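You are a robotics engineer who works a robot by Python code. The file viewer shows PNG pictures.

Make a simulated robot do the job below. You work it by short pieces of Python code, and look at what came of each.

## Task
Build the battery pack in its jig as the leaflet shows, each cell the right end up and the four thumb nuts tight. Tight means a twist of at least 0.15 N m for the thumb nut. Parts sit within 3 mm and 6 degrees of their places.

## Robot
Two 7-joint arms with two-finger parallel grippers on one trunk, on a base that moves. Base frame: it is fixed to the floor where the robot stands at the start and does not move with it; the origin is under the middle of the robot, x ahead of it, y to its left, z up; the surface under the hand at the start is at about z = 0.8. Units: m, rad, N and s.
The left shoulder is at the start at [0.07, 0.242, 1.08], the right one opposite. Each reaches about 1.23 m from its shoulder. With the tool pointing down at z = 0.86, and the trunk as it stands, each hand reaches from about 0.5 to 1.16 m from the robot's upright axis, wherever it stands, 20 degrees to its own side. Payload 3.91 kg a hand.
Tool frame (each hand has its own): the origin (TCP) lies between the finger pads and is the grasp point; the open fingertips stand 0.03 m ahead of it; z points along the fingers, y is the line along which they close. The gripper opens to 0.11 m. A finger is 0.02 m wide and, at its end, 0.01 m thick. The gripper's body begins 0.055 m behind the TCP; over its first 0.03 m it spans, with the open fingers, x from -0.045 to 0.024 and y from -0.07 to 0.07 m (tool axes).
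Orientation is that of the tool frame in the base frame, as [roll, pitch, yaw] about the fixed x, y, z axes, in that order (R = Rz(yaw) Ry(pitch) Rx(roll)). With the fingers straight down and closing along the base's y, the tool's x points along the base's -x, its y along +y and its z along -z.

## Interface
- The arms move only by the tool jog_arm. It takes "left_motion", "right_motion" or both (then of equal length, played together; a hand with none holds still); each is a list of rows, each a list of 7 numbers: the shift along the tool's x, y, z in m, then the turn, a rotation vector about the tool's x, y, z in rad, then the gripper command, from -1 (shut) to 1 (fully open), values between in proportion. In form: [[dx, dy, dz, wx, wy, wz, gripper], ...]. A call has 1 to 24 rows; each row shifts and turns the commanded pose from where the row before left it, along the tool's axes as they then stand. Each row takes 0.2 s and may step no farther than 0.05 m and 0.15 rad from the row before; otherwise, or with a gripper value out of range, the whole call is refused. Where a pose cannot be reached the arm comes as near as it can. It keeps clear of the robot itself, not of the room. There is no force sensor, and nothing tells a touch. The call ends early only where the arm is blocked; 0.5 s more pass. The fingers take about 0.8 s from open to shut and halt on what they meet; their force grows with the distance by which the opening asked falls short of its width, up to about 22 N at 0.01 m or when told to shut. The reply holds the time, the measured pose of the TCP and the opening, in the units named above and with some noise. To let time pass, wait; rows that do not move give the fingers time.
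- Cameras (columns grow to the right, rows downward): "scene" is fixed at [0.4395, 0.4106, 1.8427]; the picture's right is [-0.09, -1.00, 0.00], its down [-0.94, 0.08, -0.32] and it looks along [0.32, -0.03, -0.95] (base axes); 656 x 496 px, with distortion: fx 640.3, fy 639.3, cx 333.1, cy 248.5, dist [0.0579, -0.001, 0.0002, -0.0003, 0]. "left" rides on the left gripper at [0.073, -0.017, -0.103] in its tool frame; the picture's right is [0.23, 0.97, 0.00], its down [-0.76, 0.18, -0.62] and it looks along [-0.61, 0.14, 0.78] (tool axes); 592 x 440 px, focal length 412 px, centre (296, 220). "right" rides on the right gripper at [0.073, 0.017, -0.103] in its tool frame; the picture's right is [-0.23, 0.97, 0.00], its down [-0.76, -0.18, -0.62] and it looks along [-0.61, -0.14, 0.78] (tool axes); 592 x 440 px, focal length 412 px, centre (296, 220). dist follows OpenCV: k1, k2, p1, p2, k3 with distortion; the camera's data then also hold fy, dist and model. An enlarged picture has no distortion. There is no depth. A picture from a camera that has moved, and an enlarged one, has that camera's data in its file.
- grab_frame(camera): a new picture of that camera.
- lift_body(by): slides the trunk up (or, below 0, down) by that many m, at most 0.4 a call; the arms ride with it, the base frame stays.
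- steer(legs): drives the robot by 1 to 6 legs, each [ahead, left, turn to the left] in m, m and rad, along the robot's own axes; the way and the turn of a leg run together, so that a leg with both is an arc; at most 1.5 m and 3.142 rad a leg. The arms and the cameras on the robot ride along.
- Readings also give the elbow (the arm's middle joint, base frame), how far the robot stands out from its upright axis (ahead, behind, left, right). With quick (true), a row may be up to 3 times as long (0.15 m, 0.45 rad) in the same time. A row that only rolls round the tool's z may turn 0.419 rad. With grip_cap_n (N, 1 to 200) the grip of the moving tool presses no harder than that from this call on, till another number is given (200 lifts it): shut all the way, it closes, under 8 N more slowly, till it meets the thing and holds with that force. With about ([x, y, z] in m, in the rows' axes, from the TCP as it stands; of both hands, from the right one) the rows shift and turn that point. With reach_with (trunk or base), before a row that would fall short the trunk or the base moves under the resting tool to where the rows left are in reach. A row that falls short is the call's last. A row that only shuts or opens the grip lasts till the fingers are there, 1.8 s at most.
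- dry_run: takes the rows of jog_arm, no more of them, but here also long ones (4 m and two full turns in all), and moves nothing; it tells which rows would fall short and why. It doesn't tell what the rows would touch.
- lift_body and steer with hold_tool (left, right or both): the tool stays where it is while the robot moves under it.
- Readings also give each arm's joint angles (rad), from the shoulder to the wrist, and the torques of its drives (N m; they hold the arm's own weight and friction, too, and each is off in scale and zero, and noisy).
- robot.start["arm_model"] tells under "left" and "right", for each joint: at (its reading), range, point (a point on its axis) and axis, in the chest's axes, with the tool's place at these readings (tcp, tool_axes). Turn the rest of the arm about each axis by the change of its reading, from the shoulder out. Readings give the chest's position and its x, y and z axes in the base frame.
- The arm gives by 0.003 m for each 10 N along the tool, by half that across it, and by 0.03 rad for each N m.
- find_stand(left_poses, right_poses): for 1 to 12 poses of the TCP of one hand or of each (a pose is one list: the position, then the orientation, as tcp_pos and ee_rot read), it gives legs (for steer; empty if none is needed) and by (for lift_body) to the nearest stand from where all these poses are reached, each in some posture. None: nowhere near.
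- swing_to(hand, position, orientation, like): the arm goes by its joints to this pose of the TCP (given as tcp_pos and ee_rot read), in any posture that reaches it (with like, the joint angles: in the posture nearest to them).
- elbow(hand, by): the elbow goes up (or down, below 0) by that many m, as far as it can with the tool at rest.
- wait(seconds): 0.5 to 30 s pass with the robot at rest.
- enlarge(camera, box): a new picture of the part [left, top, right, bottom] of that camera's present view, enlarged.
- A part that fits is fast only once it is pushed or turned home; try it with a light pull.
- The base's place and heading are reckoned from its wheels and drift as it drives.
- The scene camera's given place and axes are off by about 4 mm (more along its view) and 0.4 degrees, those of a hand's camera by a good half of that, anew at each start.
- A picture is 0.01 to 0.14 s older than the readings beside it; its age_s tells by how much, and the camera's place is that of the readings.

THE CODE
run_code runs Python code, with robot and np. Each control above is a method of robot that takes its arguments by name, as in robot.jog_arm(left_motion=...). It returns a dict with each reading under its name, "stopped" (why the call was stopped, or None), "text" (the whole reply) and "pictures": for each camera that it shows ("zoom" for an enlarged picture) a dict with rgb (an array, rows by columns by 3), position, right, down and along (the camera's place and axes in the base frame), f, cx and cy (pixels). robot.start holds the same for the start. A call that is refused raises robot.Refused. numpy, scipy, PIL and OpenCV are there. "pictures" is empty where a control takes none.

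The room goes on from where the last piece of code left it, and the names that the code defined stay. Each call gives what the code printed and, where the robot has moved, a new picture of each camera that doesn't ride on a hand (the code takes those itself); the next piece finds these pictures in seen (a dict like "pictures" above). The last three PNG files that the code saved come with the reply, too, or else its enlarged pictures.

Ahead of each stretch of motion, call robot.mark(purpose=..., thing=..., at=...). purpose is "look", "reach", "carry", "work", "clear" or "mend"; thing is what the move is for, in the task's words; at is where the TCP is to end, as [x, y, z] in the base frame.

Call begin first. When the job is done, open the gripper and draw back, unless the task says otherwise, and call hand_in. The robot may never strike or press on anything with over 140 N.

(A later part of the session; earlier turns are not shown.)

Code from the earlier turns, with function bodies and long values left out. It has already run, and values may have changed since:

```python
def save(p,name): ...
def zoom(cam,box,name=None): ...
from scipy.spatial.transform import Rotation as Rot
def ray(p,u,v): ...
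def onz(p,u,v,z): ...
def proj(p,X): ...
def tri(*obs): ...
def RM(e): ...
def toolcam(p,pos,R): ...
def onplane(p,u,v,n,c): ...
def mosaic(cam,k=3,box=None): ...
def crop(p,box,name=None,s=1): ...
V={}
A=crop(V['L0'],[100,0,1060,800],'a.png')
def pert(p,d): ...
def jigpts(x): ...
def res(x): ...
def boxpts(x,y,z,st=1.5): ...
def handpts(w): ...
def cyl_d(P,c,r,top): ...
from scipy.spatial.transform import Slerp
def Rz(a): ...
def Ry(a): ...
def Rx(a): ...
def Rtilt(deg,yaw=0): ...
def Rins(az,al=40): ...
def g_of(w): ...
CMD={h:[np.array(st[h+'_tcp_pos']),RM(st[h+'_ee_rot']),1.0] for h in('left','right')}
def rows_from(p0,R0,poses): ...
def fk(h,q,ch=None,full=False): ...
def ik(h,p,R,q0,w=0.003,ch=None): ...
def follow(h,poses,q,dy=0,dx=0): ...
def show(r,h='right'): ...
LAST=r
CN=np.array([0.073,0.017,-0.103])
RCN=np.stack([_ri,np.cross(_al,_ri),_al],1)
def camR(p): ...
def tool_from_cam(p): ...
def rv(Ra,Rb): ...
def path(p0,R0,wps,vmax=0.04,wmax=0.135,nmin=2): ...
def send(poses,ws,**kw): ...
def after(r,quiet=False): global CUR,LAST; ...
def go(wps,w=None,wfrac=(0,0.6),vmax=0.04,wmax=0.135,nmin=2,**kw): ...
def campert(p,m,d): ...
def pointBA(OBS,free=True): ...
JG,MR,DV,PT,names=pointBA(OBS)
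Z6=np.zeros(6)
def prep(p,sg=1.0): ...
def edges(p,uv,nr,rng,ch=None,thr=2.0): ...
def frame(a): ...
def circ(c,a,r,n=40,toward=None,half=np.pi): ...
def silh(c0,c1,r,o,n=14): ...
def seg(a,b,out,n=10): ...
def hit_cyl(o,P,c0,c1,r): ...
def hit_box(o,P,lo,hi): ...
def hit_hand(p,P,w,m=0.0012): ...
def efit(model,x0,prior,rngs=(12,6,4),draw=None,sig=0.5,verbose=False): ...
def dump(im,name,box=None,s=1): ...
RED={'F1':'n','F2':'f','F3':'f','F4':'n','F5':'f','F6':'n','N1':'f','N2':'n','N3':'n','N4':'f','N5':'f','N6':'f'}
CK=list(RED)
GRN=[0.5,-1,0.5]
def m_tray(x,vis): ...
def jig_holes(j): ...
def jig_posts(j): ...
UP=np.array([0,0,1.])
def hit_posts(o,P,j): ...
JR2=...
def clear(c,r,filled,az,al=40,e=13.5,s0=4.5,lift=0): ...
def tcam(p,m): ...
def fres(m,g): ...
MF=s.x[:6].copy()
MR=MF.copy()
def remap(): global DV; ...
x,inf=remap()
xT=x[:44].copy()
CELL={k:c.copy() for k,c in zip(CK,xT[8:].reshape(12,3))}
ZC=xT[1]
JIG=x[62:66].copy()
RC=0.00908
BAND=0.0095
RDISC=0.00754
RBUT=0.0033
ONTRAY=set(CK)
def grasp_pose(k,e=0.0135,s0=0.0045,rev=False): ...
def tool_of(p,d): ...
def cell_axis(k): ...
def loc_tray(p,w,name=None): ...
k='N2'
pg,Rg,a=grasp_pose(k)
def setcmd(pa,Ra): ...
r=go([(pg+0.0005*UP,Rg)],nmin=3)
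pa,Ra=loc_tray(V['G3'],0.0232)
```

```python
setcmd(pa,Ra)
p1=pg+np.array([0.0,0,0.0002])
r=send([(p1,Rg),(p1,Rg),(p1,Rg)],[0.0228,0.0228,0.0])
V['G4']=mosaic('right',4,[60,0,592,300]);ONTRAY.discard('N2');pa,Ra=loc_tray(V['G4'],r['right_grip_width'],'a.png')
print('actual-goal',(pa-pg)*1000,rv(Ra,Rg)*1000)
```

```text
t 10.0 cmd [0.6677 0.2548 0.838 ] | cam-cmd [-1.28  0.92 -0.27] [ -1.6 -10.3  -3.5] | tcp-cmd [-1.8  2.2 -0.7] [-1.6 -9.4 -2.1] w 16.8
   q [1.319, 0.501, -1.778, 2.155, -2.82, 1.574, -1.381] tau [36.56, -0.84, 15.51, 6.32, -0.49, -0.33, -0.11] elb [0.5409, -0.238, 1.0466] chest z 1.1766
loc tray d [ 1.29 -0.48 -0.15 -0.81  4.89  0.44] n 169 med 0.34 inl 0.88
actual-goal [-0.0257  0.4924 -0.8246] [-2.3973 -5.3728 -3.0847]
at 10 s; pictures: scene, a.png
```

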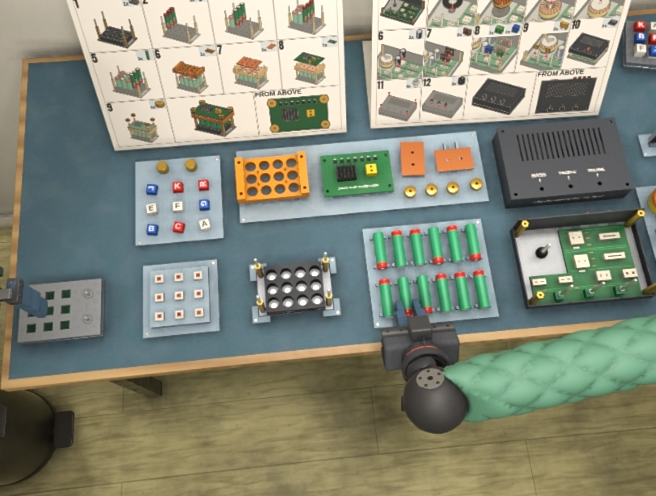

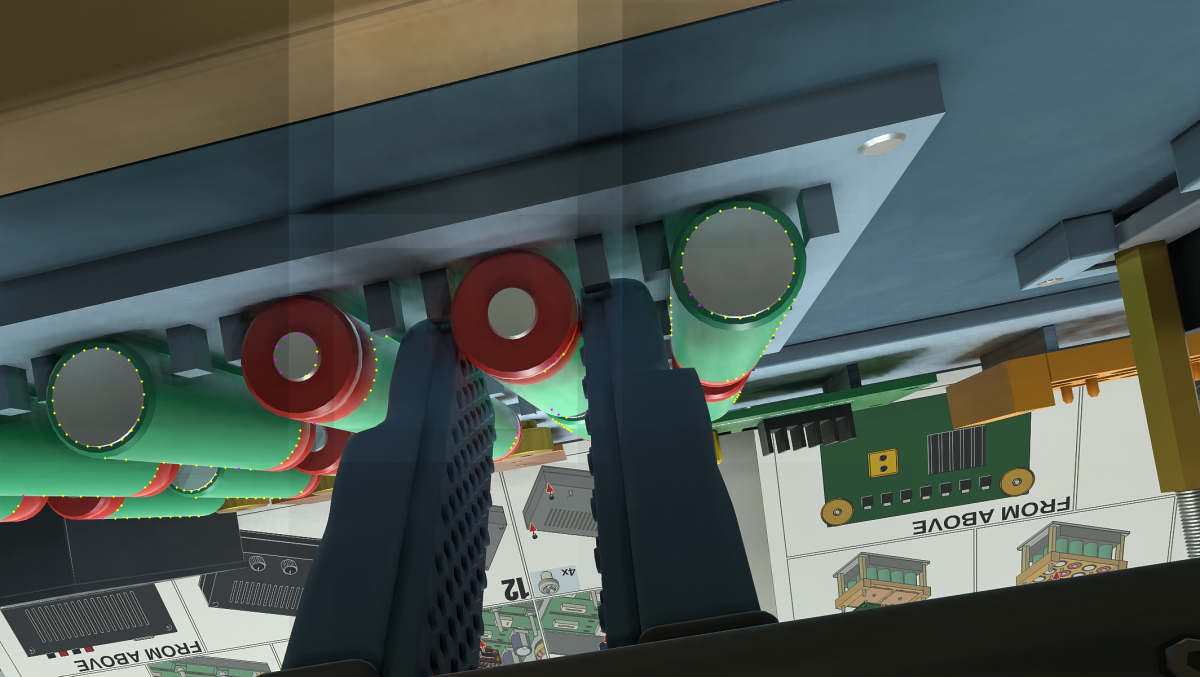

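```python
def handpts_m(w):
    h=w*500;L=[]
    for sg in(1,-1): L+=[boxpts((-10,10),(sg*h,sg*(h+10)),(2,30),2),boxpts((-11,11),(sg*h,sg*(h+15)),(-55,2),3)]
    cam=boxpts((-12,12),(-12,12),(-24,0),4)@RCN.T+CN*1000
    return np.vstack(L)/1000,np.vstack([boxpts((-45,24),(-70,70),(-85,-55),4),boxpts((-40,40),(-45,45),(-230,-85),10),cam])/1000
SEATED=[]
def obst_d(P,skip_block=False):
    d={};z0=JIG[2]
    d['post']=min(min(cyl_d(P,c,0.0025,z0+0.067),cyl_d(P,c,0.0058,z0+0.0343)) for c in jig_posts(JIG).values())
    H=jig_holes(JIG)
    d['seat']=min([cyl_d(P,H[k],RC,z0+0.0455) for k in SEATED]+[1])
    t=[1]
    for k in ONTRAY:
        c,a=cell_axis(k);Q=P-c;ax=Q@a;dr=np.linalg.norm(Q-np.outer(ax,a),axis=1)-RC;dz=abs(ax)-0.0325;t.append(np.where((dr>0)&(dz>0),np.hypot(dr,dz),np.maximum(dr,dz)).min())
    d['tray']=min(t);d['table']=P[:,2].min()-0.8065
    return d
def check(poses,w,held=None,sub=3):
    Fg,Bd=handpts_m(w);parts={'fing':Fg,'body':Bd}
    if held is not None: parts['held']=held
    best={};p0,R0=CMD['right'][:2]
    for p,R in poses:
        sl=Slerp([0,1],Rot.from_matrix([R0,R]))
        for t in np.linspace(0,1,sub+1)[1:]:
            pp=p0+(p-p0)*t;RR=sl(t).as_matrix()
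            for n,Q in parts.items():
                for k,v in obst_d(Q@RR.T+pp).items(): best[n+'-'+k]=min(best.get(n+'-'+k,9),v)
        p0,R0=p,R
    print('clear',{k:round(v*1000,1) for k,v in best.items() if v<0.015});return best
def cellpts(b,a): return np.vstack([circ(b-a*s,a,RC,16)[0] for s in np.linspace(0,0.065,10)])
def align(u,v):
    c=np.cross(u,v);return Rot.from_rotvec(c/max(np.linalg.norm(c),1e-12)*np.arctan2(np.linalg.norm(c),u@v)).as_matrix()
def ins_pose(hole,az,h,b_t,a_t):
    R=Rins(az);R=align(R@a_t,-UP)@R;return jig_holes(JIG)[hole]+h*UP-R@b_t,R
def slerp(Ra,Rb,t): return Slerp([0,1],Rot.from_matrix([Ra,Rb]))(t).as_matrix()
c,a=cell_axis('N2');B_T=Ra.T@(c+0.0325*a-pa);A_T=Ra.T@a;print(B_T,A_T)
def carry_wps(hole,az,h=0.005):
    p0,R0=CMD['right'][:2];pt,Rt=ins_pose(hole,az,0.078,B_T,A_T);ph,_=ins_pose(hole,az,h,B_T,A_T)
    p1=p0+[0,0,0.035];pm=0.5*(p1+pt);pm[2]=pt[2]+0.002;pm[:2]=p1[:2]+0.42*(pt[:2]-p1[:2])
    return [(p1,R0),(pm,slerp(R0,Rt,0.5)),(pt,Rt),(ph,Rt)]
hole,az=(0,0),35
wps=carry_wps(hole,az);poses=path(*CMD['right'][:2],wps);print(len(poses));check(poses,0.0168,cellpts(B_T,A_T))
print(robot.dry_run(right_motion=rows_from(*CMD['right'][:2],[(p,R,-1) for p,R in poses])[:24])['text'])
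```

```text
[-0.0268 -0.0002  0.0662] [-0.6387  0.0025  0.7695]
18
clear {'fing-post': np.float64(11.6), 'fing-tray': np.float64(4.6), 'fing-table': np.float64(9.8), 'held-post': np.float64(5.1), 'held-tray': np.float64(14.1), 'held-table': np.float64(5.9)}
every row is in reach
at 10 s; pictures: scene
```

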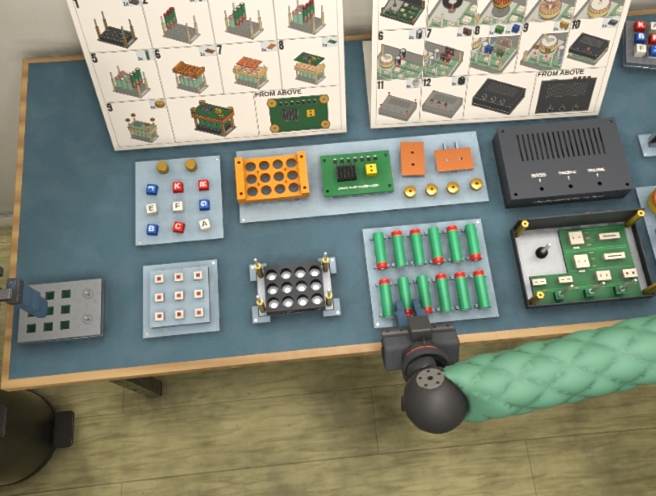

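```python
robot.mark(purpose='carry',thing='cell 1 (plus up)',at=[float(v) for v in ins_pose(hole,az,-0.016,B_T,A_T)[0]])
r=go(carry_wps(hole,az,0.022))
V['H1']=mosaic('right',4,[60,0,592,300]);crop(V['H1'],[0,0,3000,3000],'a.png',0.6)
```

```text
t 14.1 cmd [0.7213 0.4568 0.9194] | cam-cmd [-0.84  1.61 -2.45] [-2.7 -5.5  0.1] | tcp-cmd [-0.6  2.7 -1.4] [-1.8 -5.8  0.3] w 16.8
   q [1.079, 0.164, -1.094, 1.513, -1.531, 1.497, -0.974] tau [46.73, -7.93, 17.82, 12.57, 0.71, -1.01, 0.04] elb [0.5471, -0.068, 0.9379] chest z 1.1756
at 14 s; pictures: scene, a.png
```

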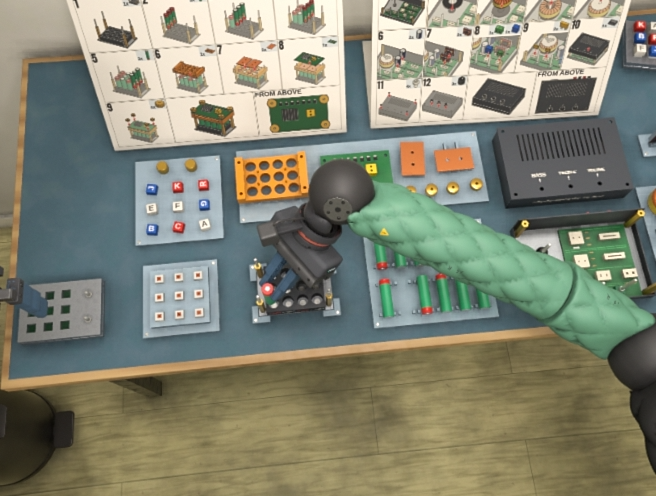

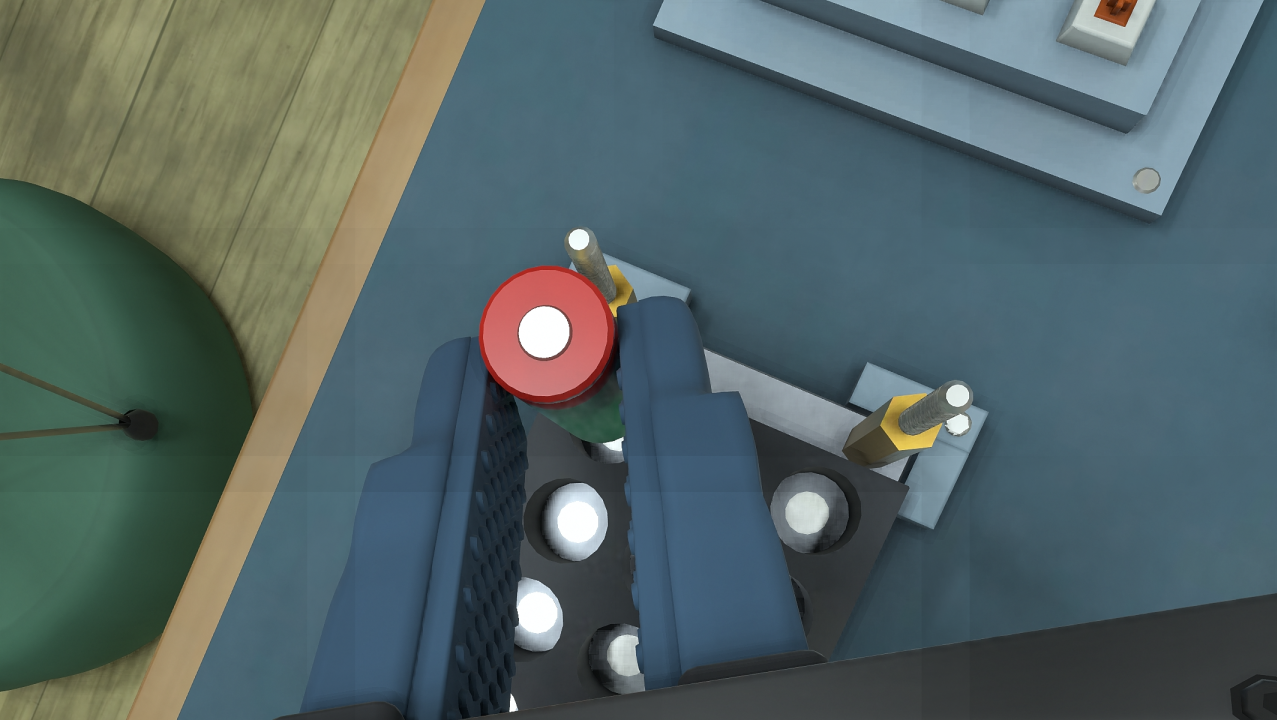

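```python
JP=np.array([0.0667,0.0016,0.0342,0.00577,0.039,0.048,-0.020,0.005,-0.0195,0.00934,0.030,0.055])
# post top, tip radius, hex top, hex radius, block half u, v, floor, contact radius, contact top, hole radius, post u, v
def jig_curves(j,g,o,seated=(),skip=()):
    R=Rz(j[3]);c0=np.array(j[:3]);W=lambda u,v,h:c0+R@np.array([u,v,h]);out=[]
    for k,c in jig_holes(j).items():
        if k in seated: continue
        out.append((circ(c,UP,g[9],28),('rim',k)))
        out.append((circ(c+g[6]*UP,UP,g[9],20),('in',k)))
        out.append((circ(c+g[8]*UP,UP,g[7],14),('in',k)))
    for a in(1,-1):
        for b in(1,-1):
            c=W(a*g[10],b*g[11],0);out.append((circ(c+g[0]*UP,UP,g[1],16),('tip',(a,b))))
            vs=[c+g[2]*UP+R@np.array([np.sin(t),np.cos(t),0])*g[3] for t in np.arange(7)*np.pi/3]
            S=[seg(0.88*vs[i]+0.12*vs[i+1],0.12*vs[i]+0.88*vs[i+1],(vs[i]+vs[i+1])/2-c-g[2]*UP,3) for i in range(6)]
            out.append((tuple(np.vstack([s[i] for s in S]) for i in range(3)),('hex',(a,b))))
        out.append((seg(W(a*g[4],-g[5],0),W(a*g[4],g[5],0),R@[a,0,0],24),('blk',0)))
        out.append((seg(W(-g[4],a*g[5],0),W(g[4],a*g[5],0),R@[0,a,0],20),('blk',0)))
    return out
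def jig_vis(p,o,P,tag,j,w,seated=(),held=None):
    v=~hit_hand(p,P,w,0.0016) if w is not None else np.ones(len(P),bool)
    H=jig_holes(j);R=Rz(j[3])
    for a in(1,-1):
        for b in(1,-1):
            c=np.array(j[:3])+R@np.array([a*0.03,b*0.055,0]);own=tag[0] in('tip','hex') and tag[1]==(a,b)
            if not own: v&=~hit_cyl(o,P,c-0.02*UP,c+0.035*UP,0.0065)
            if not(own and tag[0]=='tip'): v&=~hit_cyl(o,P,c+0.03*UP,c+0.068*UP,0.0031)
    for k in seated: v&=~hit_cyl(o,P,H[k]-0.001*UP,H[k]+0.0465*UP,RC+0.0012)
    if held is not None: v&=~hit_cyl(o,P,held[0],held[1],RC+0.0008)
    if tag[0]=='in':
        t=(j[2]-o[2])/(P[:,2]-o[2]);X=o+(P-o)*t[:,None];v&=np.linalg.norm(X-H[tag[1]],axis=1)<0.0087
    return v
def held_world(p,d):
    pa,Ra=tool_of(p,d);b=pa+Ra@B_T;return b+Ra@A_T*0.001,b-Ra@A_T*0.066
JV=[('R2',V['R2'],MR,0.0232,False),('L0',V['L0'],Z6,None,False),('H1',V['H1'],MR,0.0168,True)]
def m(x,vis):
    out=[]
    for i,(v,p,mm,w,hd) in enumerate(JV):
        d=x[12+6*i:18+6*i];q=campert(p,mm,d);o=q['position']
        for cu,tag in jig_curves(JIG,x[:12],o):
            vv=None
            if vis:
                vv=jig_vis(p,o,cu[0],tag,JIG,w,(),held_world(p,d) if hd else None)
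                if v=='L0':
                    uv=proj(A0,cu[0]);vv&=~((uv[:,0]<500)&(uv[:,1]>340))
            out.append((p,q,cu,None,vv))
    return out
dL=DV['L0'].copy();dL[:3]+=JIG[:3]-np.array([0.73406,0.4404462,0.8292846]);A0=campert(A,Z6,dL)
x0=np.r_[JP,DV['R2'],dL,Z6]
x,inf=efit(m,x0,lambda x:(x-x0)/np.r_[[0.001]*12,[0.001]*3,[0.002]*3,[0.005]*6,[0.002]*3,[0.003]*3],rngs=(22,12,6,4,3))
print(x[:12]*1000);print((x-x0)[12:].reshape(3,6)*1000,inf['n'],inf['med'],inf['inl'])
dump(inf['ims'][2],'a.png',[700,300,1750,1200]);dump(inf['ims'][1],'b.png',[100,0,1060,800])
```

```text
[ 67.0621   1.5769  34.0237   5.5196  39.4972  48.4998 -19.9371   4.9832 -19.9709   9.3463  29.996   54.9856]
[[ 0.3543  0.0695  0.5414 -0.6138  1.7995  0.0202]
 [ 1.0838 -0.6928  0.8219  2.7788  3.1259 -1.1969]
 [ 0.4857 -0.0561  1.4029  3.3733  4.1065  1.4435]] 942 0.09702133669964133 0.9925690021231423
at 14 s; pictures: a.png, b.png
```

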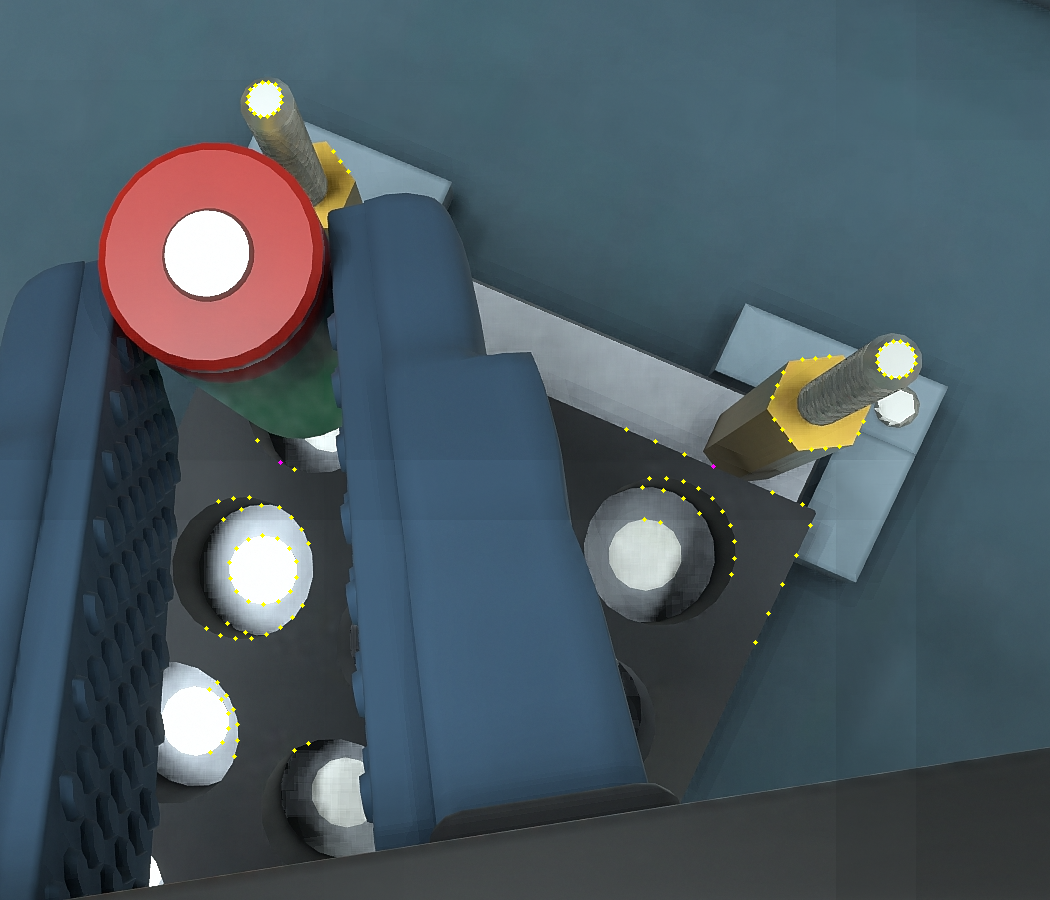

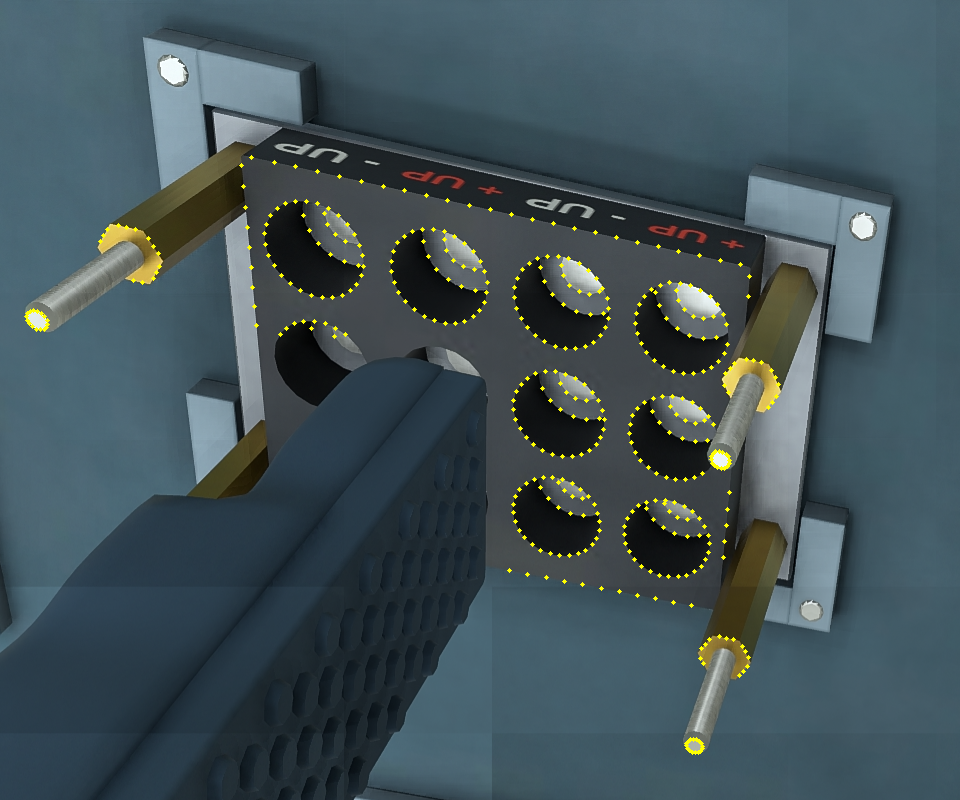

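```python
JP=np.array([0.0670,0.00158,0.0340,0.00552,0.0395,0.0485,-0.020,0.005,-0.020,0.009346,0.030,0.055])
def hit_hand(p,P,w,m=0.0006):
    m=min(m,0.0007);pos,R=tool_of(p,Z6);Q=(P-pos)@R;h=w/2;o=CN+RCN@MR[:3];H=np.zeros(len(P),bool)
    for y0,y1,z0,z1,xw in[(h-m,h+0.0102+m,-0.06,0.0288+m,0.0098),(h-m,h+0.0152+m,-0.06,0.001+m,0.0105)]:
        H|=hit_box(o,Q,[-xw-m,y0,z0],[xw+m,y1,z1])|hit_box(o,Q,[-xw-m,-y1,z0],[xw+m,-y0,z1])
    return H|hit_box(o,Q,[-0.05,-0.2,-0.09],[0.025,0.2,-0.0545])
def loc_jig(p,w,name=None,held=True,d0=None,rngs=(24,12,6,4,3)):
    def m(d,vis):
        q=campert(p,MR,d);o=q['position'];out=[];hw=held_world(p,d) if held and vis else None
        for cu,tag in jig_curves(JIG,JP,o,SEATED):
            out.append((p,q,cu,None,jig_vis(p,o,cu[0],tag,JIG,w,SEATED,hw) if vis else None))
        return out
    dm=np.r_[0.0005,0,0.0005,0.001,0.003,0]
    d,inf=efit(m,dm if d0 is None else d0,lambda d:(d-dm)/np.r_[[0.0015]*3,[0.003]*3],rngs=rngs)
    print('loc jig d',np.round(d*1000,2),'n',inf['n'],'med %.2f inl %.2f'%(inf['med'],inf['inl']))
    if name: dump(inf['ims'][0],name,[400,200,1900,1200],0.7)
    loc_jig.im=inf['ims'][0];loc_jig.d=d
    return tool_of(p,d)
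CG=dict(rb=0.00315,rt=0.00845,ht=0.0008,ch=0.0007)
def fit_held(plus_up,b0,a0,name=None,calib=False):
    p=zoom('right',[245,100,345,200]);q=tcam(p,MR);o=q['position'];a0,e1,e2=frame(a0);t0=b0-0.065*a0;pos,R=tool_of(p,Z6)
    def un(x):
        t=t0+x[0]*e1+x[1]*e2+x[2]*a0;b=b0+x[3]*e1+x[4]*e2+x[2]*a0;a=(b-t)/np.linalg.norm(b-t);return t,t+0.065*a,a
    def m(x,vis):
        t,b,a=un(x);cur=[]
        if plus_up:
            cur+=[(circ(t,a,x[5],30),[-1,-1,-1],0),(circ(t+x[7]*a,a,x[6],50),[-1,-1,-1],0),(circ(t+BAND*a,a,RC,16,o-t,0.8),[-1,1,0],1),(circ(b-CG['ch']*a,a,RC,40,o-t,1.25),GRN,1),(silh(t+0.014*a,b-0.003*a,RC,o,16),GRN,1)]
        else:
            cur+=[(circ(t,a,RDISC,60),None,0),(circ(b-BAND*a,a,RC,30,o-t,1.2),[1,-1,0],1),(circ(b-(x[7]+CG['ch'])*a,a,RC,30,o-t,1.2),[-1,0.5,0.5],1),(silh(t+0.008*a,b-0.012*a,RC,o,16),GRN,1)]
        return [(p,q,cu,ch,(~hit_hand(p,cu[0]@R.T+pos,0.0182) if occ else None) if vis else None) for cu,ch,occ in cur]
    x0=np.r_[np.zeros(5),CG['rb'],CG['rt'],CG['ht']]
    x,inf=efit(m,x0,lambda x:(x-x0)/np.r_[0.001,0.001,0.0003,0.001,0.001,[0.0005 if calib else 1e-5]*3],rngs=(16,10,6,5),sig=0.7)
    print('held d',np.round(x*1000,2),'n',inf['n'],'med %.2f inl %.2f'%(inf['med'],inf['inl']))
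    if name: dump(inf['ims'][0],name)
    fit_held.im=inf['ims'][0];fit_held.x=x
    return un(x)[1:]
pa,Ra=loc_jig(V['H1'],0.0168,'a.png')
b_,a_=fit_held(True,B_T,A_T,'b.png',True);print(b_,a_)
def report(pa,Ra,hole):
    e=pa+Ra@B_T-jig_holes(JIG)[hole];t=Ra@A_T
    print('foot-hole mm',np.round(e*1000,2),'lean mrad',np.round(t[:2]*1000,1),'| actual-cmd',np.round((pa-CMD['right'][0])*1000,2),np.round(rv(Ra,CMD['right'][1])*1000,1));return e,t
report(pa,Ra,hole)
```

```text
loc jig d [ 0.49 -0.04  1.38  3.31  4.1   1.49] n 188 med 0.14 inl 0.96
held d [-0.29  0.34 -0.43  0.11  0.12  3.4   8.37  0.56] n 121 med 0.15 inl 1.00
[-0.0265 -0.0001  0.0659] [-0.634  -0.0009  0.7733]
foot-hole mm [-0.8   1.99 20.99] lean mrad [1.4 0.6] | actual-cmd [-0.86  1.96 -1.  ] [ 0.6 -1.4  1.6]
at 14 s; pictures: a.png, b.png
```

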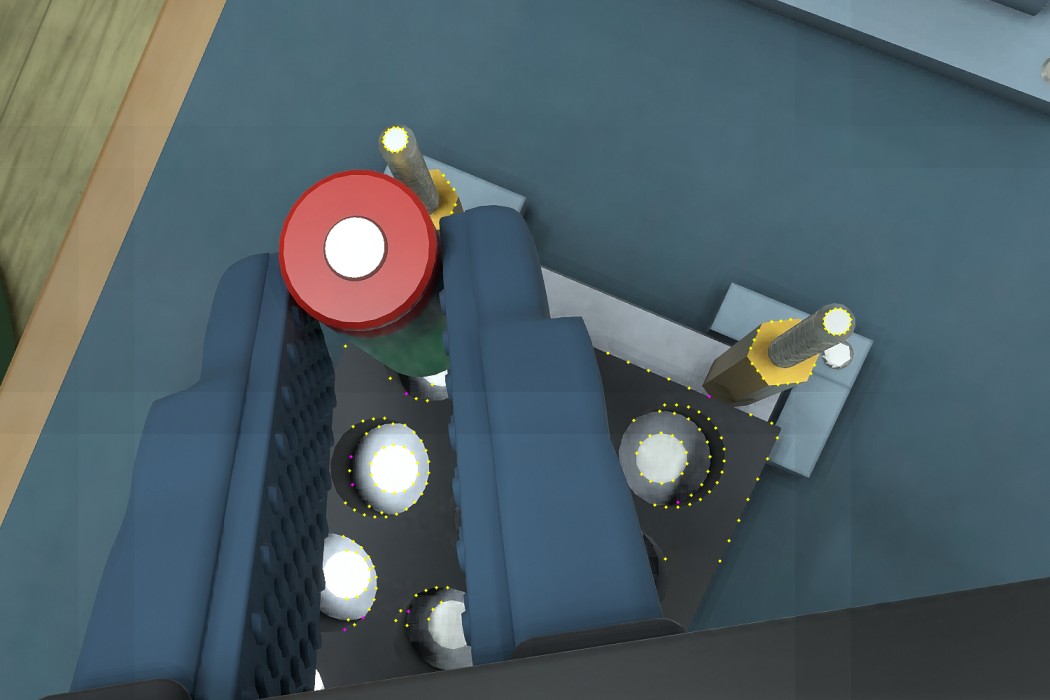

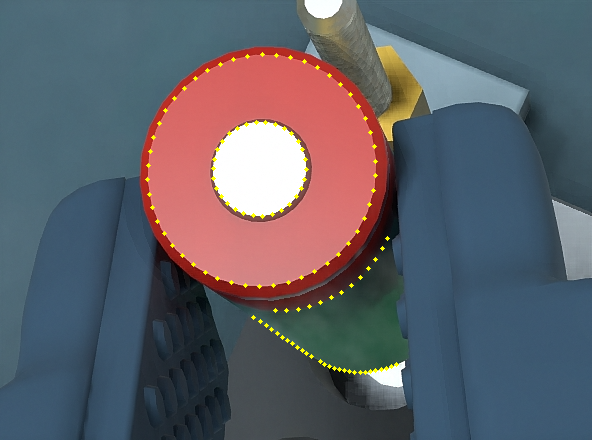

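```python
CG.update(rb=0.0034,rt=0.00837,ht=0.00056);B_T,A_T=b_,a_
setcmd(pa,Ra);r=go([ins_pose(hole,az,0.003,B_T,A_T)],nmin=3)
def look_jig(name=None,held=True,w=None):
    p=mosaic('right',4,[100,30,560,290]);look_jig.p=p
    return loc_jig(p,LAST['right_grip_width'] if w is None else w,name,held)
pa,Ra=look_jig('a.png');report(pa,Ra,hole)
```

```text
t 15.0 cmd [0.7209 0.4568 0.9001] | cam-cmd [-0.44 -1.62  0.16] [ 0.4  1.3 -0.2] | tcp-cmd [ 1.1 -1.8 -0.3] [1.2 0.5 0.3] w 16.8
   q [1.063, 0.171, -1.103, 1.508, -1.539, 1.487, -0.991] tau [44.7, -6.24, 16.46, 11.36, 0.91, -0.84, -0.36] elb [0.5465, -0.072, 0.9291] chest z 1.1756
loc jig d [0.29 0.93 0.07 2.26 2.56 2.29] n 199 med 0.14 inl 0.96
foot-hole mm [-0.76 -0.29  3.37] lean mrad [-3.8  2.7] | actual-cmd [-0.47 -0.45  0.28] [2.7 3.8 2.1]
at 15 s; pictures: scene, a.png
```

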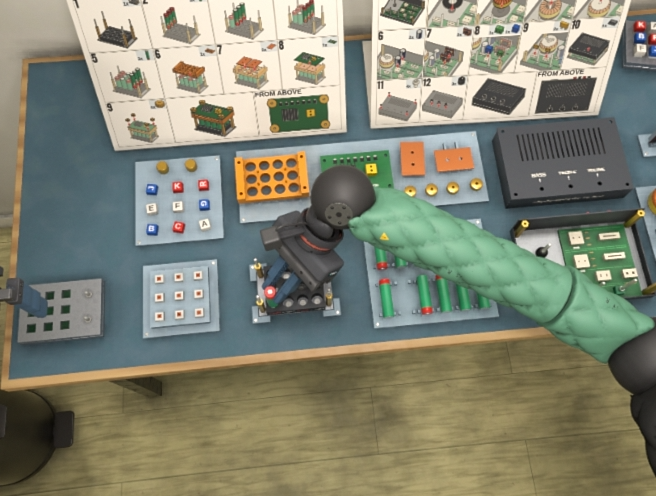

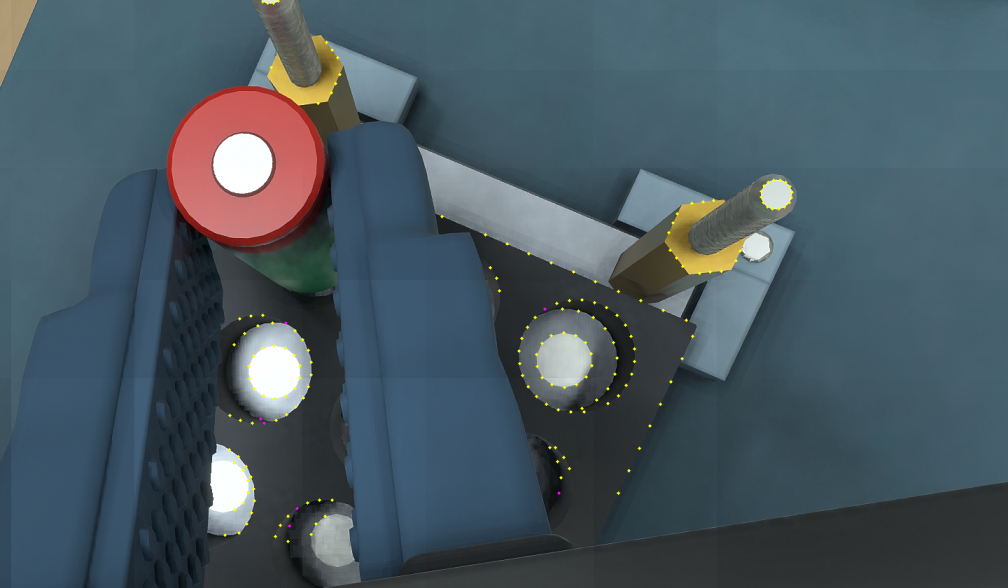

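```python
def nudge(pa,Ra,hole,az,hs,gain=0.85,w=None):
    """lateral trim in the first row, then down through the heights hs"""
    pt,Rt=ins_pose(hole,az,0,B_T,A_T);pc,Rc_=CMD['right'][:2]
    foot=pa+Ra@B_T;e=foot-jig_holes(JIG)[hole]
    Rn=Rot.from_rotvec(0.6*rv(Rt,Ra)).as_matrix()@Rc_;fc=pc+Rc_@B_T
    poses=[(fc+np.r_[-gain*e[:2],h-e[2]]-Rn@B_T,Rn) for h in hs]
    return send(poses,[CMD['right'][2] if w is None else w]*len(hs))
r=nudge(pa,Ra,hole,az,[0.002,0.0,-0.003])
pa,Ra=look_jig('a.png');b_,a_=fit_held(True,B_T,A_T,'b.png');report(pa,Ra,hole);
```

```text
t 15.8 cmd [0.7213 0.4572 0.8938] | cam-cmd [-1.2  -1.23  0.33] [ 0.1 -4.5  2.8] | tcp-cmd [-1.1 -1.6 -1.3] [ 1.1 -5.1  0.1] w 16.8
   q [1.058, 0.171, -1.108, 1.51, -1.548, 1.478, -0.997] tau [44.23, -5.68, 18.25, 11.55, 1.0, -0.89, -0.13] elb [0.5449, -0.0721, 0.9265] chest z 1.1756
loc jig d [ 0.31 -0.03  0.35  2.28  2.95  0.37] n 200 med 0.16 inl 0.97
held d [-0.06  0.03 -0.18  0.1  -0.07  3.4   8.36  0.56] n 122 med 0.23 inl 1.00
foot-hole mm [-0.56 -0.61 -2.62] lean mrad [3.8 0.8] | actual-cmd [-1.25 -0.99  0.73] [ 2.4 -1.5  3.1]
at 16 s; pictures: scene, a.png, b.png
```

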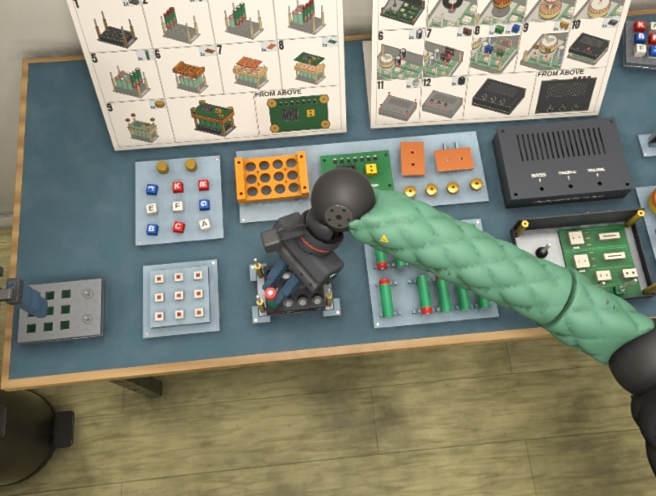

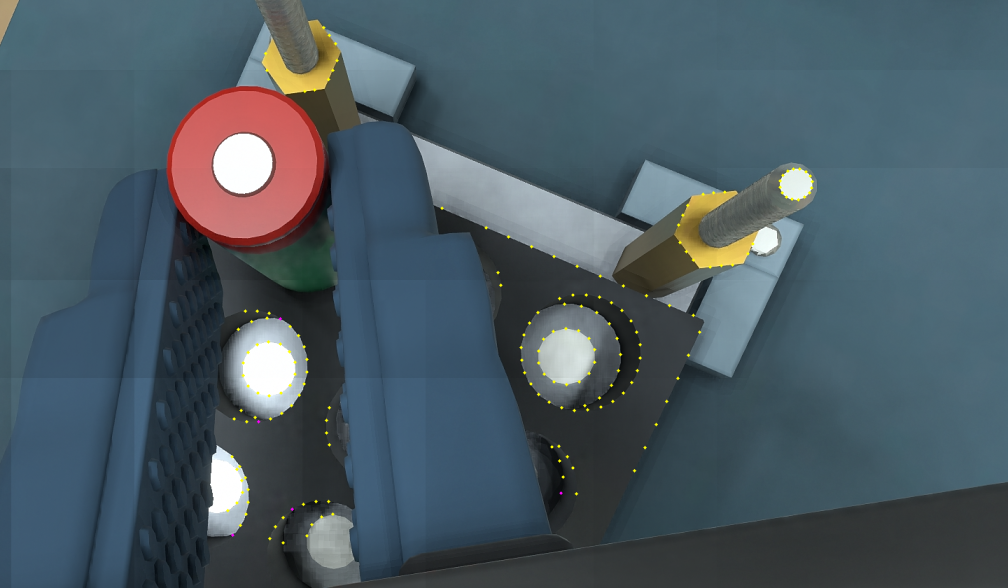

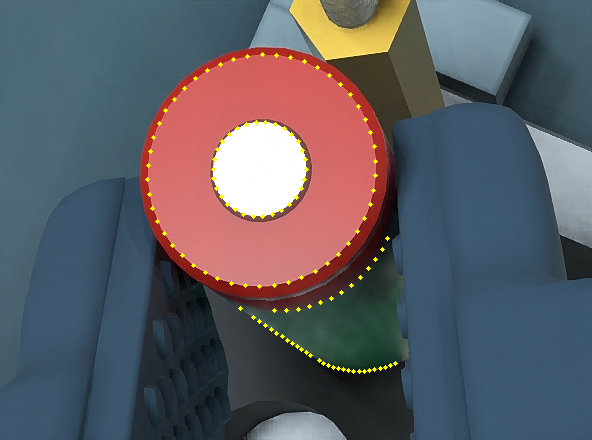

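```python
r=nudge(pa,Ra,hole,az,[-0.006,-0.011,-0.014],gain=0.0)
pa,Ra=look_jig('a.png');b_,a_=fit_held(True,B_T,A_T,'b.png');report(pa,Ra,hole);
```

```text
t 16.7 cmd [0.7215 0.4572 0.8824] | cam-cmd [-1.14 -1.46  0.22] [-1.3 -7.6  1.9] | tcp-cmd [-1.9 -0.3  1.4] [-2.6 -8.4  1.5] w 16.8
   q [1.051, 0.173, -1.117, 1.503, -1.555, 1.471, -1.005] tau [43.29, -5.39, 15.79, 11.76, 1.12, 0.29, -0.33] elb [0.5399, -0.0703, 0.9226] chest z 1.1756
loc jig d [0.14 0.66 1.12 1.26 3.13 0.32] n 192 med 0.15 inl 0.97
held d [-0.04  0.02  0.01  1.25 -1.07  3.4   8.36  0.56] n 122 med 0.43 inl 0.84
foot-hole mm [ -0.48  -0.43 -13.41] lean mrad [ 4.4 -2.1] | actual-cmd [-1.39 -0.65  1.39] [-0.1 -4.4  2.2]
at 17 s; pictures: scene, a.png, b.png
```

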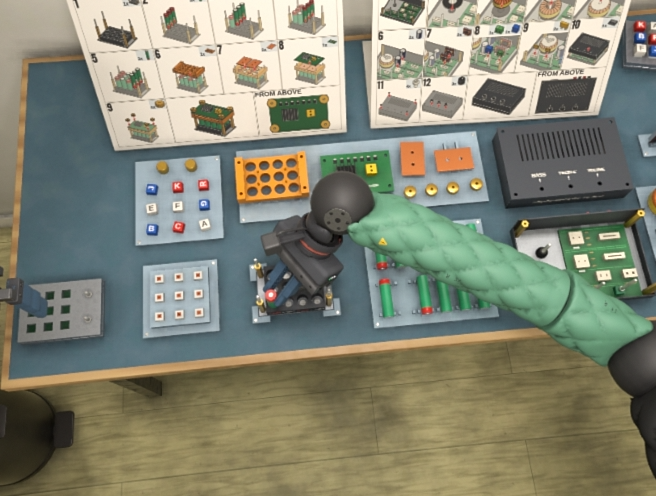

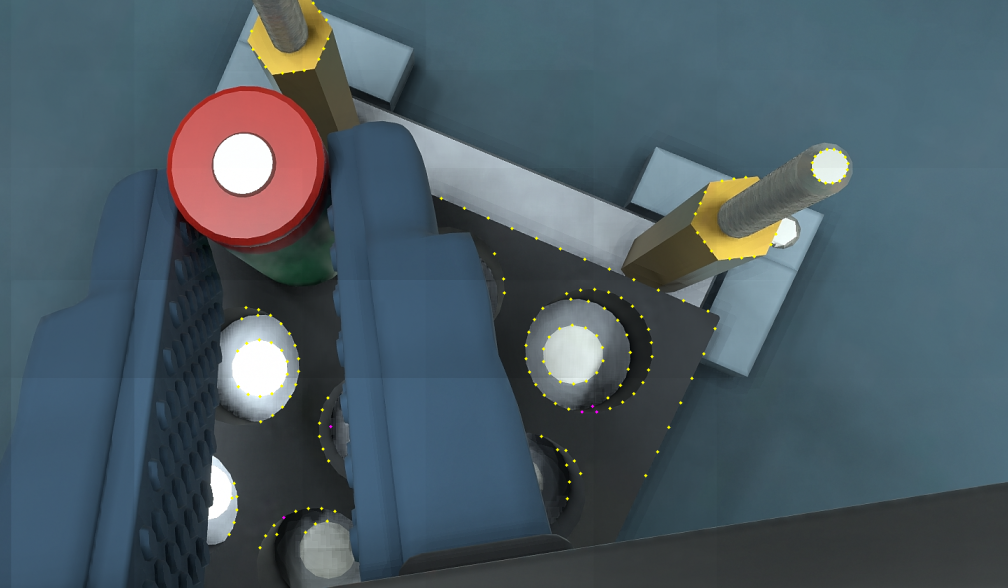

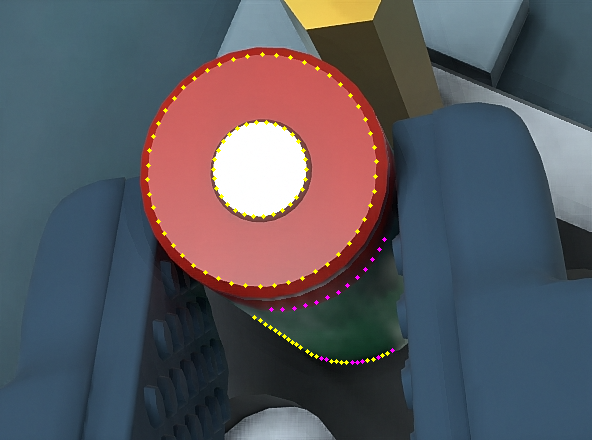

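```python
pc,Rc_=CMD['right'][:2]
r=send([(pc-0.002*UP,Rc_),(pc-0.002*UP,Rc_)],[0.0,0.022])
pa,Ra=look_jig('a.png');report(pa,Ra,hole)
def fit_seated(p,d,hole,plus_up,name=None,h0=0.045,w=None):
    q=campert(p,MR,d);H=jig_holes(JIG)[hole]
    def m(x,vis):
        t=H+x[:3]
        cur=[(circ(t,UP,CG['rb'],30),None),(circ(t-CG['ht']*UP,UP,CG['rt'],50),[-1,-1,-1])] if plus_up else [(circ(t,UP,RDISC,60),None)]
        return [(p,q,cu,ch,None) for cu,ch in cur]
    x0=np.array([0,0,h0]);x,inf=efit(m,x0,lambda x:(x-x0)/[0.002,0.002,0.01],rngs=(24,12,6,4))
    print('seated',hole,'top mm',np.round(x*1000,2),'n',inf['n'],'med %.2f inl %.2f'%(inf['med'],inf['inl']))
    if name: dump(inf['ims'][0],name,[400,200,1200,800])
    return x
fit_seated(look_jig.p,loc_jig.d,hole,True,'b.png',0.046)
```

```text
t 17.6 cmd [0.7215 0.4572 0.8804] | cam-cmd [-0.97 -2.7  -0.25] [-3.4 -6.5  1. ] | tcp-cmd [-2.  -0.9  0.1] [-4.  -6.5  0.4] w 21.6
   q [1.049, 0.175, -1.117, 1.503, -1.557, 1.471, -1.007] tau [43.97, -7.63, 15.42, 11.18, 1.02, -0.79, -0.05] elb [0.5423, -0.0719, 0.9225] chest z 1.1756
loc jig d [-0.36  0.34  0.19  3.13  2.25  0.57] n 211 med 0.15 inl 0.96
foot-hole mm [ -0.7   -1.76 -16.84] lean mrad [ 4.3 -2.3] | actual-cmd [-1.61 -1.97 -0.04] [-0.2 -4.3  1.6]
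seated (0, 0) top mm [-0.13 -0.19 45.04] n 80 med 0.14 inl 1.00
at 18 s; pictures: scene, a.png, b.png
```

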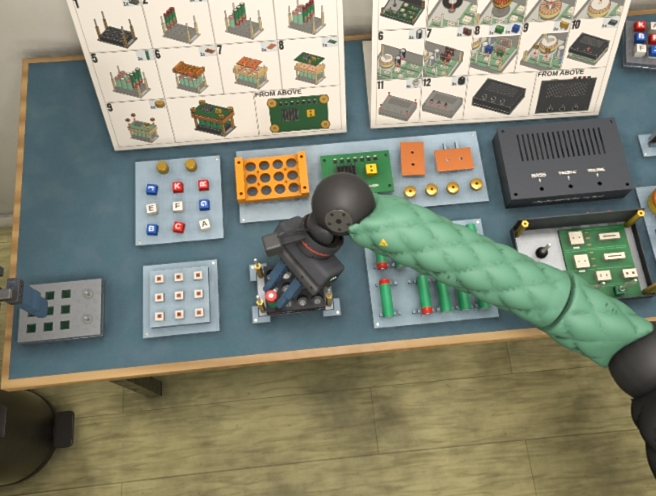

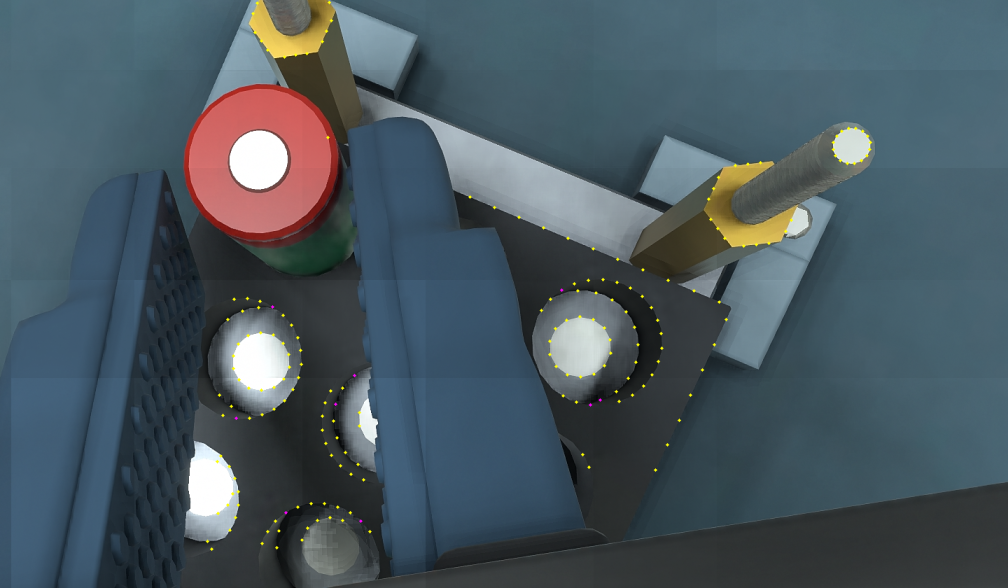

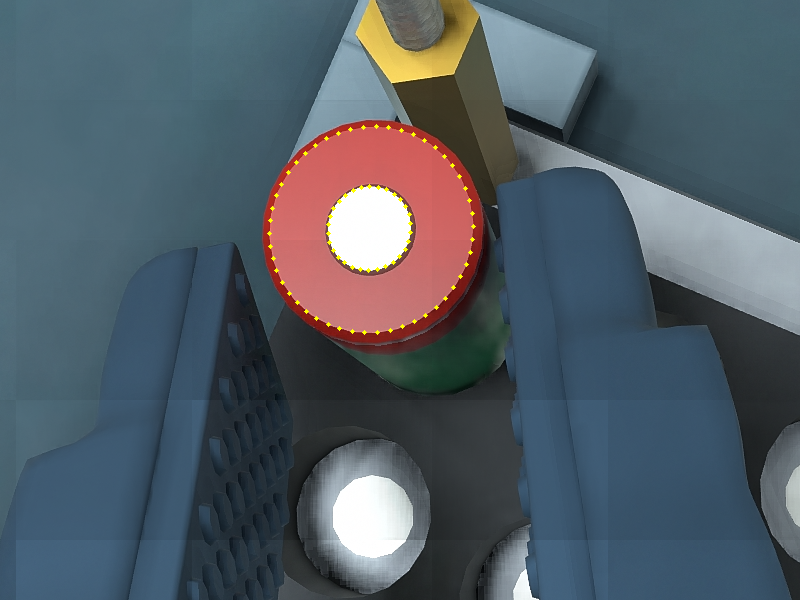

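```python
SEATED.append((0,0));UPEND={(0,0):True}
def off_of(pa,Ra): return (pa-CMD['right'][0],rv(Ra,CMD['right'][1]))
def comp(p,R,off): return p-off[0],Rot.from_rotvec(-off[1]).as_matrix()@R
def svec(az): return np.array([np.sin(np.radians(az)),-np.cos(np.radians(az)),0])
OFF={'pre':(np.array([-0.0003,-0.002,-0.001]),np.zeros(3))}
HIST=[]
def to_next(k,az,e=0.0135,s0=0.0045,rev=False,name='a.png',thing='cell',dry=False):
    global PG,KNOW,pa,Ra
    pg,Rg,a=grasp_pose(k,e,s0,rev);PG=(pg,Rg,a);KNOW=k
    p0,R0=CMD['right'][:2];pp,Rp=comp(pg-0.012*a+0.024*UP,Rg,OFF['pre'])
    p1=p0+0.03*UP+0.004*svec(az);p2=p0+0.012*svec(az);p2[2]=0.945
    pm=0.5*(p2+pp);pm[2]=0.955;p3=pp+0.025*UP-0.006*a
    wps=[(p1,R0),(p2,R0),(pm,slerp(R0,Rp,0.5)),(p3,slerp(R0,Rp,0.95)),(pp,Rp)]
    poses=path(p0,R0,wps);best=check(poses,0.0216);print('rows',len(poses))
    if dry: return poses
    assert min(v for kk,v in best.items() if kk!='fing-seat')>0.0,best
    robot.mark(purpose='clear',thing='cell in the jig',at=[float(v) for v in p2]) if False else None
    robot.mark(purpose='reach',thing=thing,at=[float(v) for v in pg])
    r=send(poses,[CMD['right'][2]]*len(poses))
    p=mosaic('right',4,[60,0,592,230]);pa,Ra=loc_tray(p,r['right_grip_width'],name);o=off_of(pa,Ra);HIST.append(('pre',k,o));print('offset',np.round(o[0]*1000,2),np.round(o[1]*1000,1),'vs plan',np.round((pa-(pg-0.012*a+0.024*UP))*1000,2))
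    OFF['pre']=o
to_next('N3',35,thing='cell 2 (plus up)')
```

```text
clear {'fing-post': np.float64(10.9), 'fing-seat': np.float64(0.9), 'fing-tray': np.float64(13.2), 'body-post': np.float64(11.1)}
rows 17
t 21.4 cmd [0.6563 0.2246 0.8628] | cam-cmd [-0.3  -2.45  0.32] [-2.5 -1.4  1.3] | tcp-cmd [-0.8 -2.1  0.7] [-2.3 -1.4  2.1] w 21.6
   q [1.325, 0.578, -1.735, 2.231, -2.793, 1.583, -1.426] tau [36.89, -1.18, 17.29, 9.04, -0.42, -0.37, -0.15] elb [0.5239, -0.2771, 1.0541] chest z 1.1749
loc tray d [ 1.8   0.48  1.51  1.39  4.75 -2.44] n 319 med 0.29 inl 0.95
offset [ 1.41 -2.27  1.21] [-1.1  3.4 -1.2] vs plan [ 1.71 -0.27  2.21]
at 21 s; pictures: scene, a.png
```

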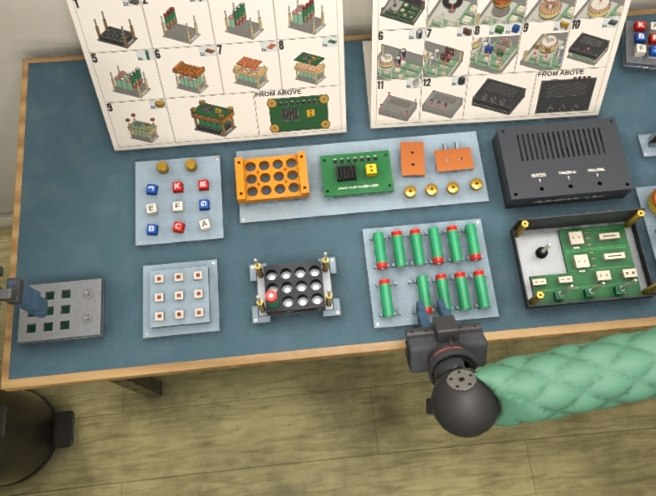

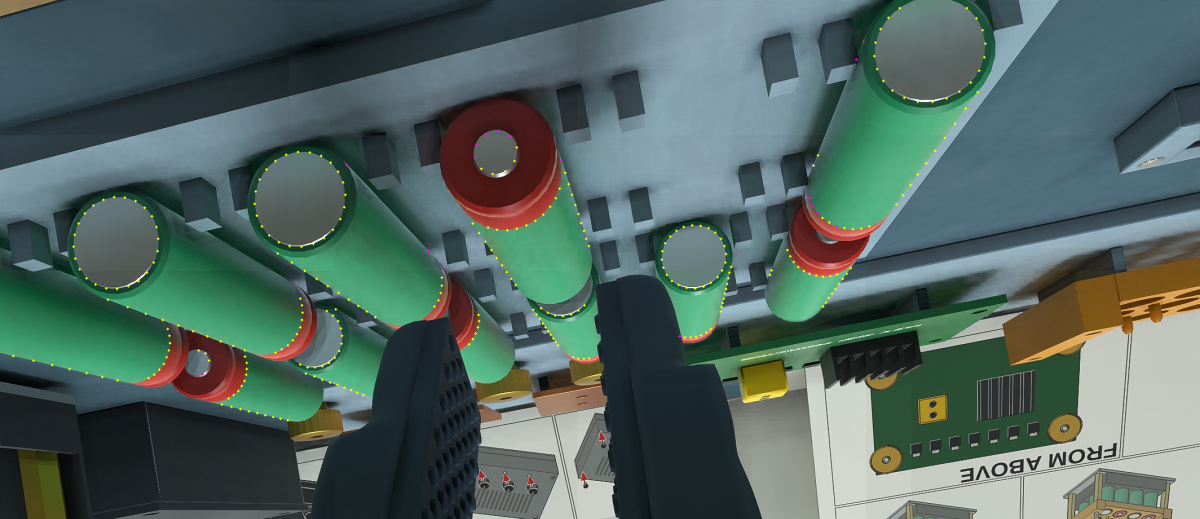

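```python
RBUT=0.0034
def grab(name='a.png',ff=(0,0,0.0006)):
    global B_T,A_T,pa,Ra,PLUS
    pg,Rg,a=PG;o=OFF['pre'];pt,Rt=comp(pg,Rg,(o[0]+np.array(ff),o[1]*0.7));p0,R0,w0=CMD['right']
    poses=path(p0,R0,[(pt,Rt)],nmin=3)+[(pt,Rt)]*2
    r=send(poses,[w0]*(len(poses)-1)+[0.0]);ONTRAY.discard(KNOW)
    p=mosaic('right',4,[60,0,592,260]);grab.p=p
    pa,Ra=loc_tray(p,0.0182,name);o=off_of(pa,Ra);HIST.append(('grasp',KNOW,o));print('vs plan',np.round((pa-pg)*1000,2),np.round(rv(Ra,Rg)*1000,1))
    c,ax=cell_axis(KNOW);ax=ax*np.sign(ax@a);B_T=Ra.T@(c+0.0325*ax-pa);A_T=Ra.T@ax;B_T[1]=-0.0001;A_T[1]=-0.001;PLUS=(RED[KNOW]=='n')==(ax[0]>0)
    print('B_T',B_T*1000,A_T,'plus up',PLUS,'w',r['right_grip_width'])
grab()
```

```text
t 22.8 cmd [0.6666 0.225  0.836 ] | cam-cmd [-0.83 -1.86  2.42] [-4.2 -5.1  0.3] | tcp-cmd [-1.6 -1.2  0.7] [-5.5 -5.   0.2] w 16.9
   q [1.3, 0.572, -1.758, 2.19, -2.836, 1.55, -1.419] tau [34.42, 1.33, 15.37, 8.06, -0.36, 0.01, -0.03] elb [0.5223, -0.2738, 1.0442] chest z 1.1749
loc tray d [ 1.79 -0.3  -1.07 -0.33  3.83 -0.32] n 221 med 0.29 inl 0.90
vs plan [-0.49  0.06 -0.94] [-3.7 -3.6  0.8]
B_T [-27.3482  -0.1     66.427 ] [-0.64   -0.001   0.7684] plus up True w 0.0169
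at 23 s; pictures: scene, a.png
```

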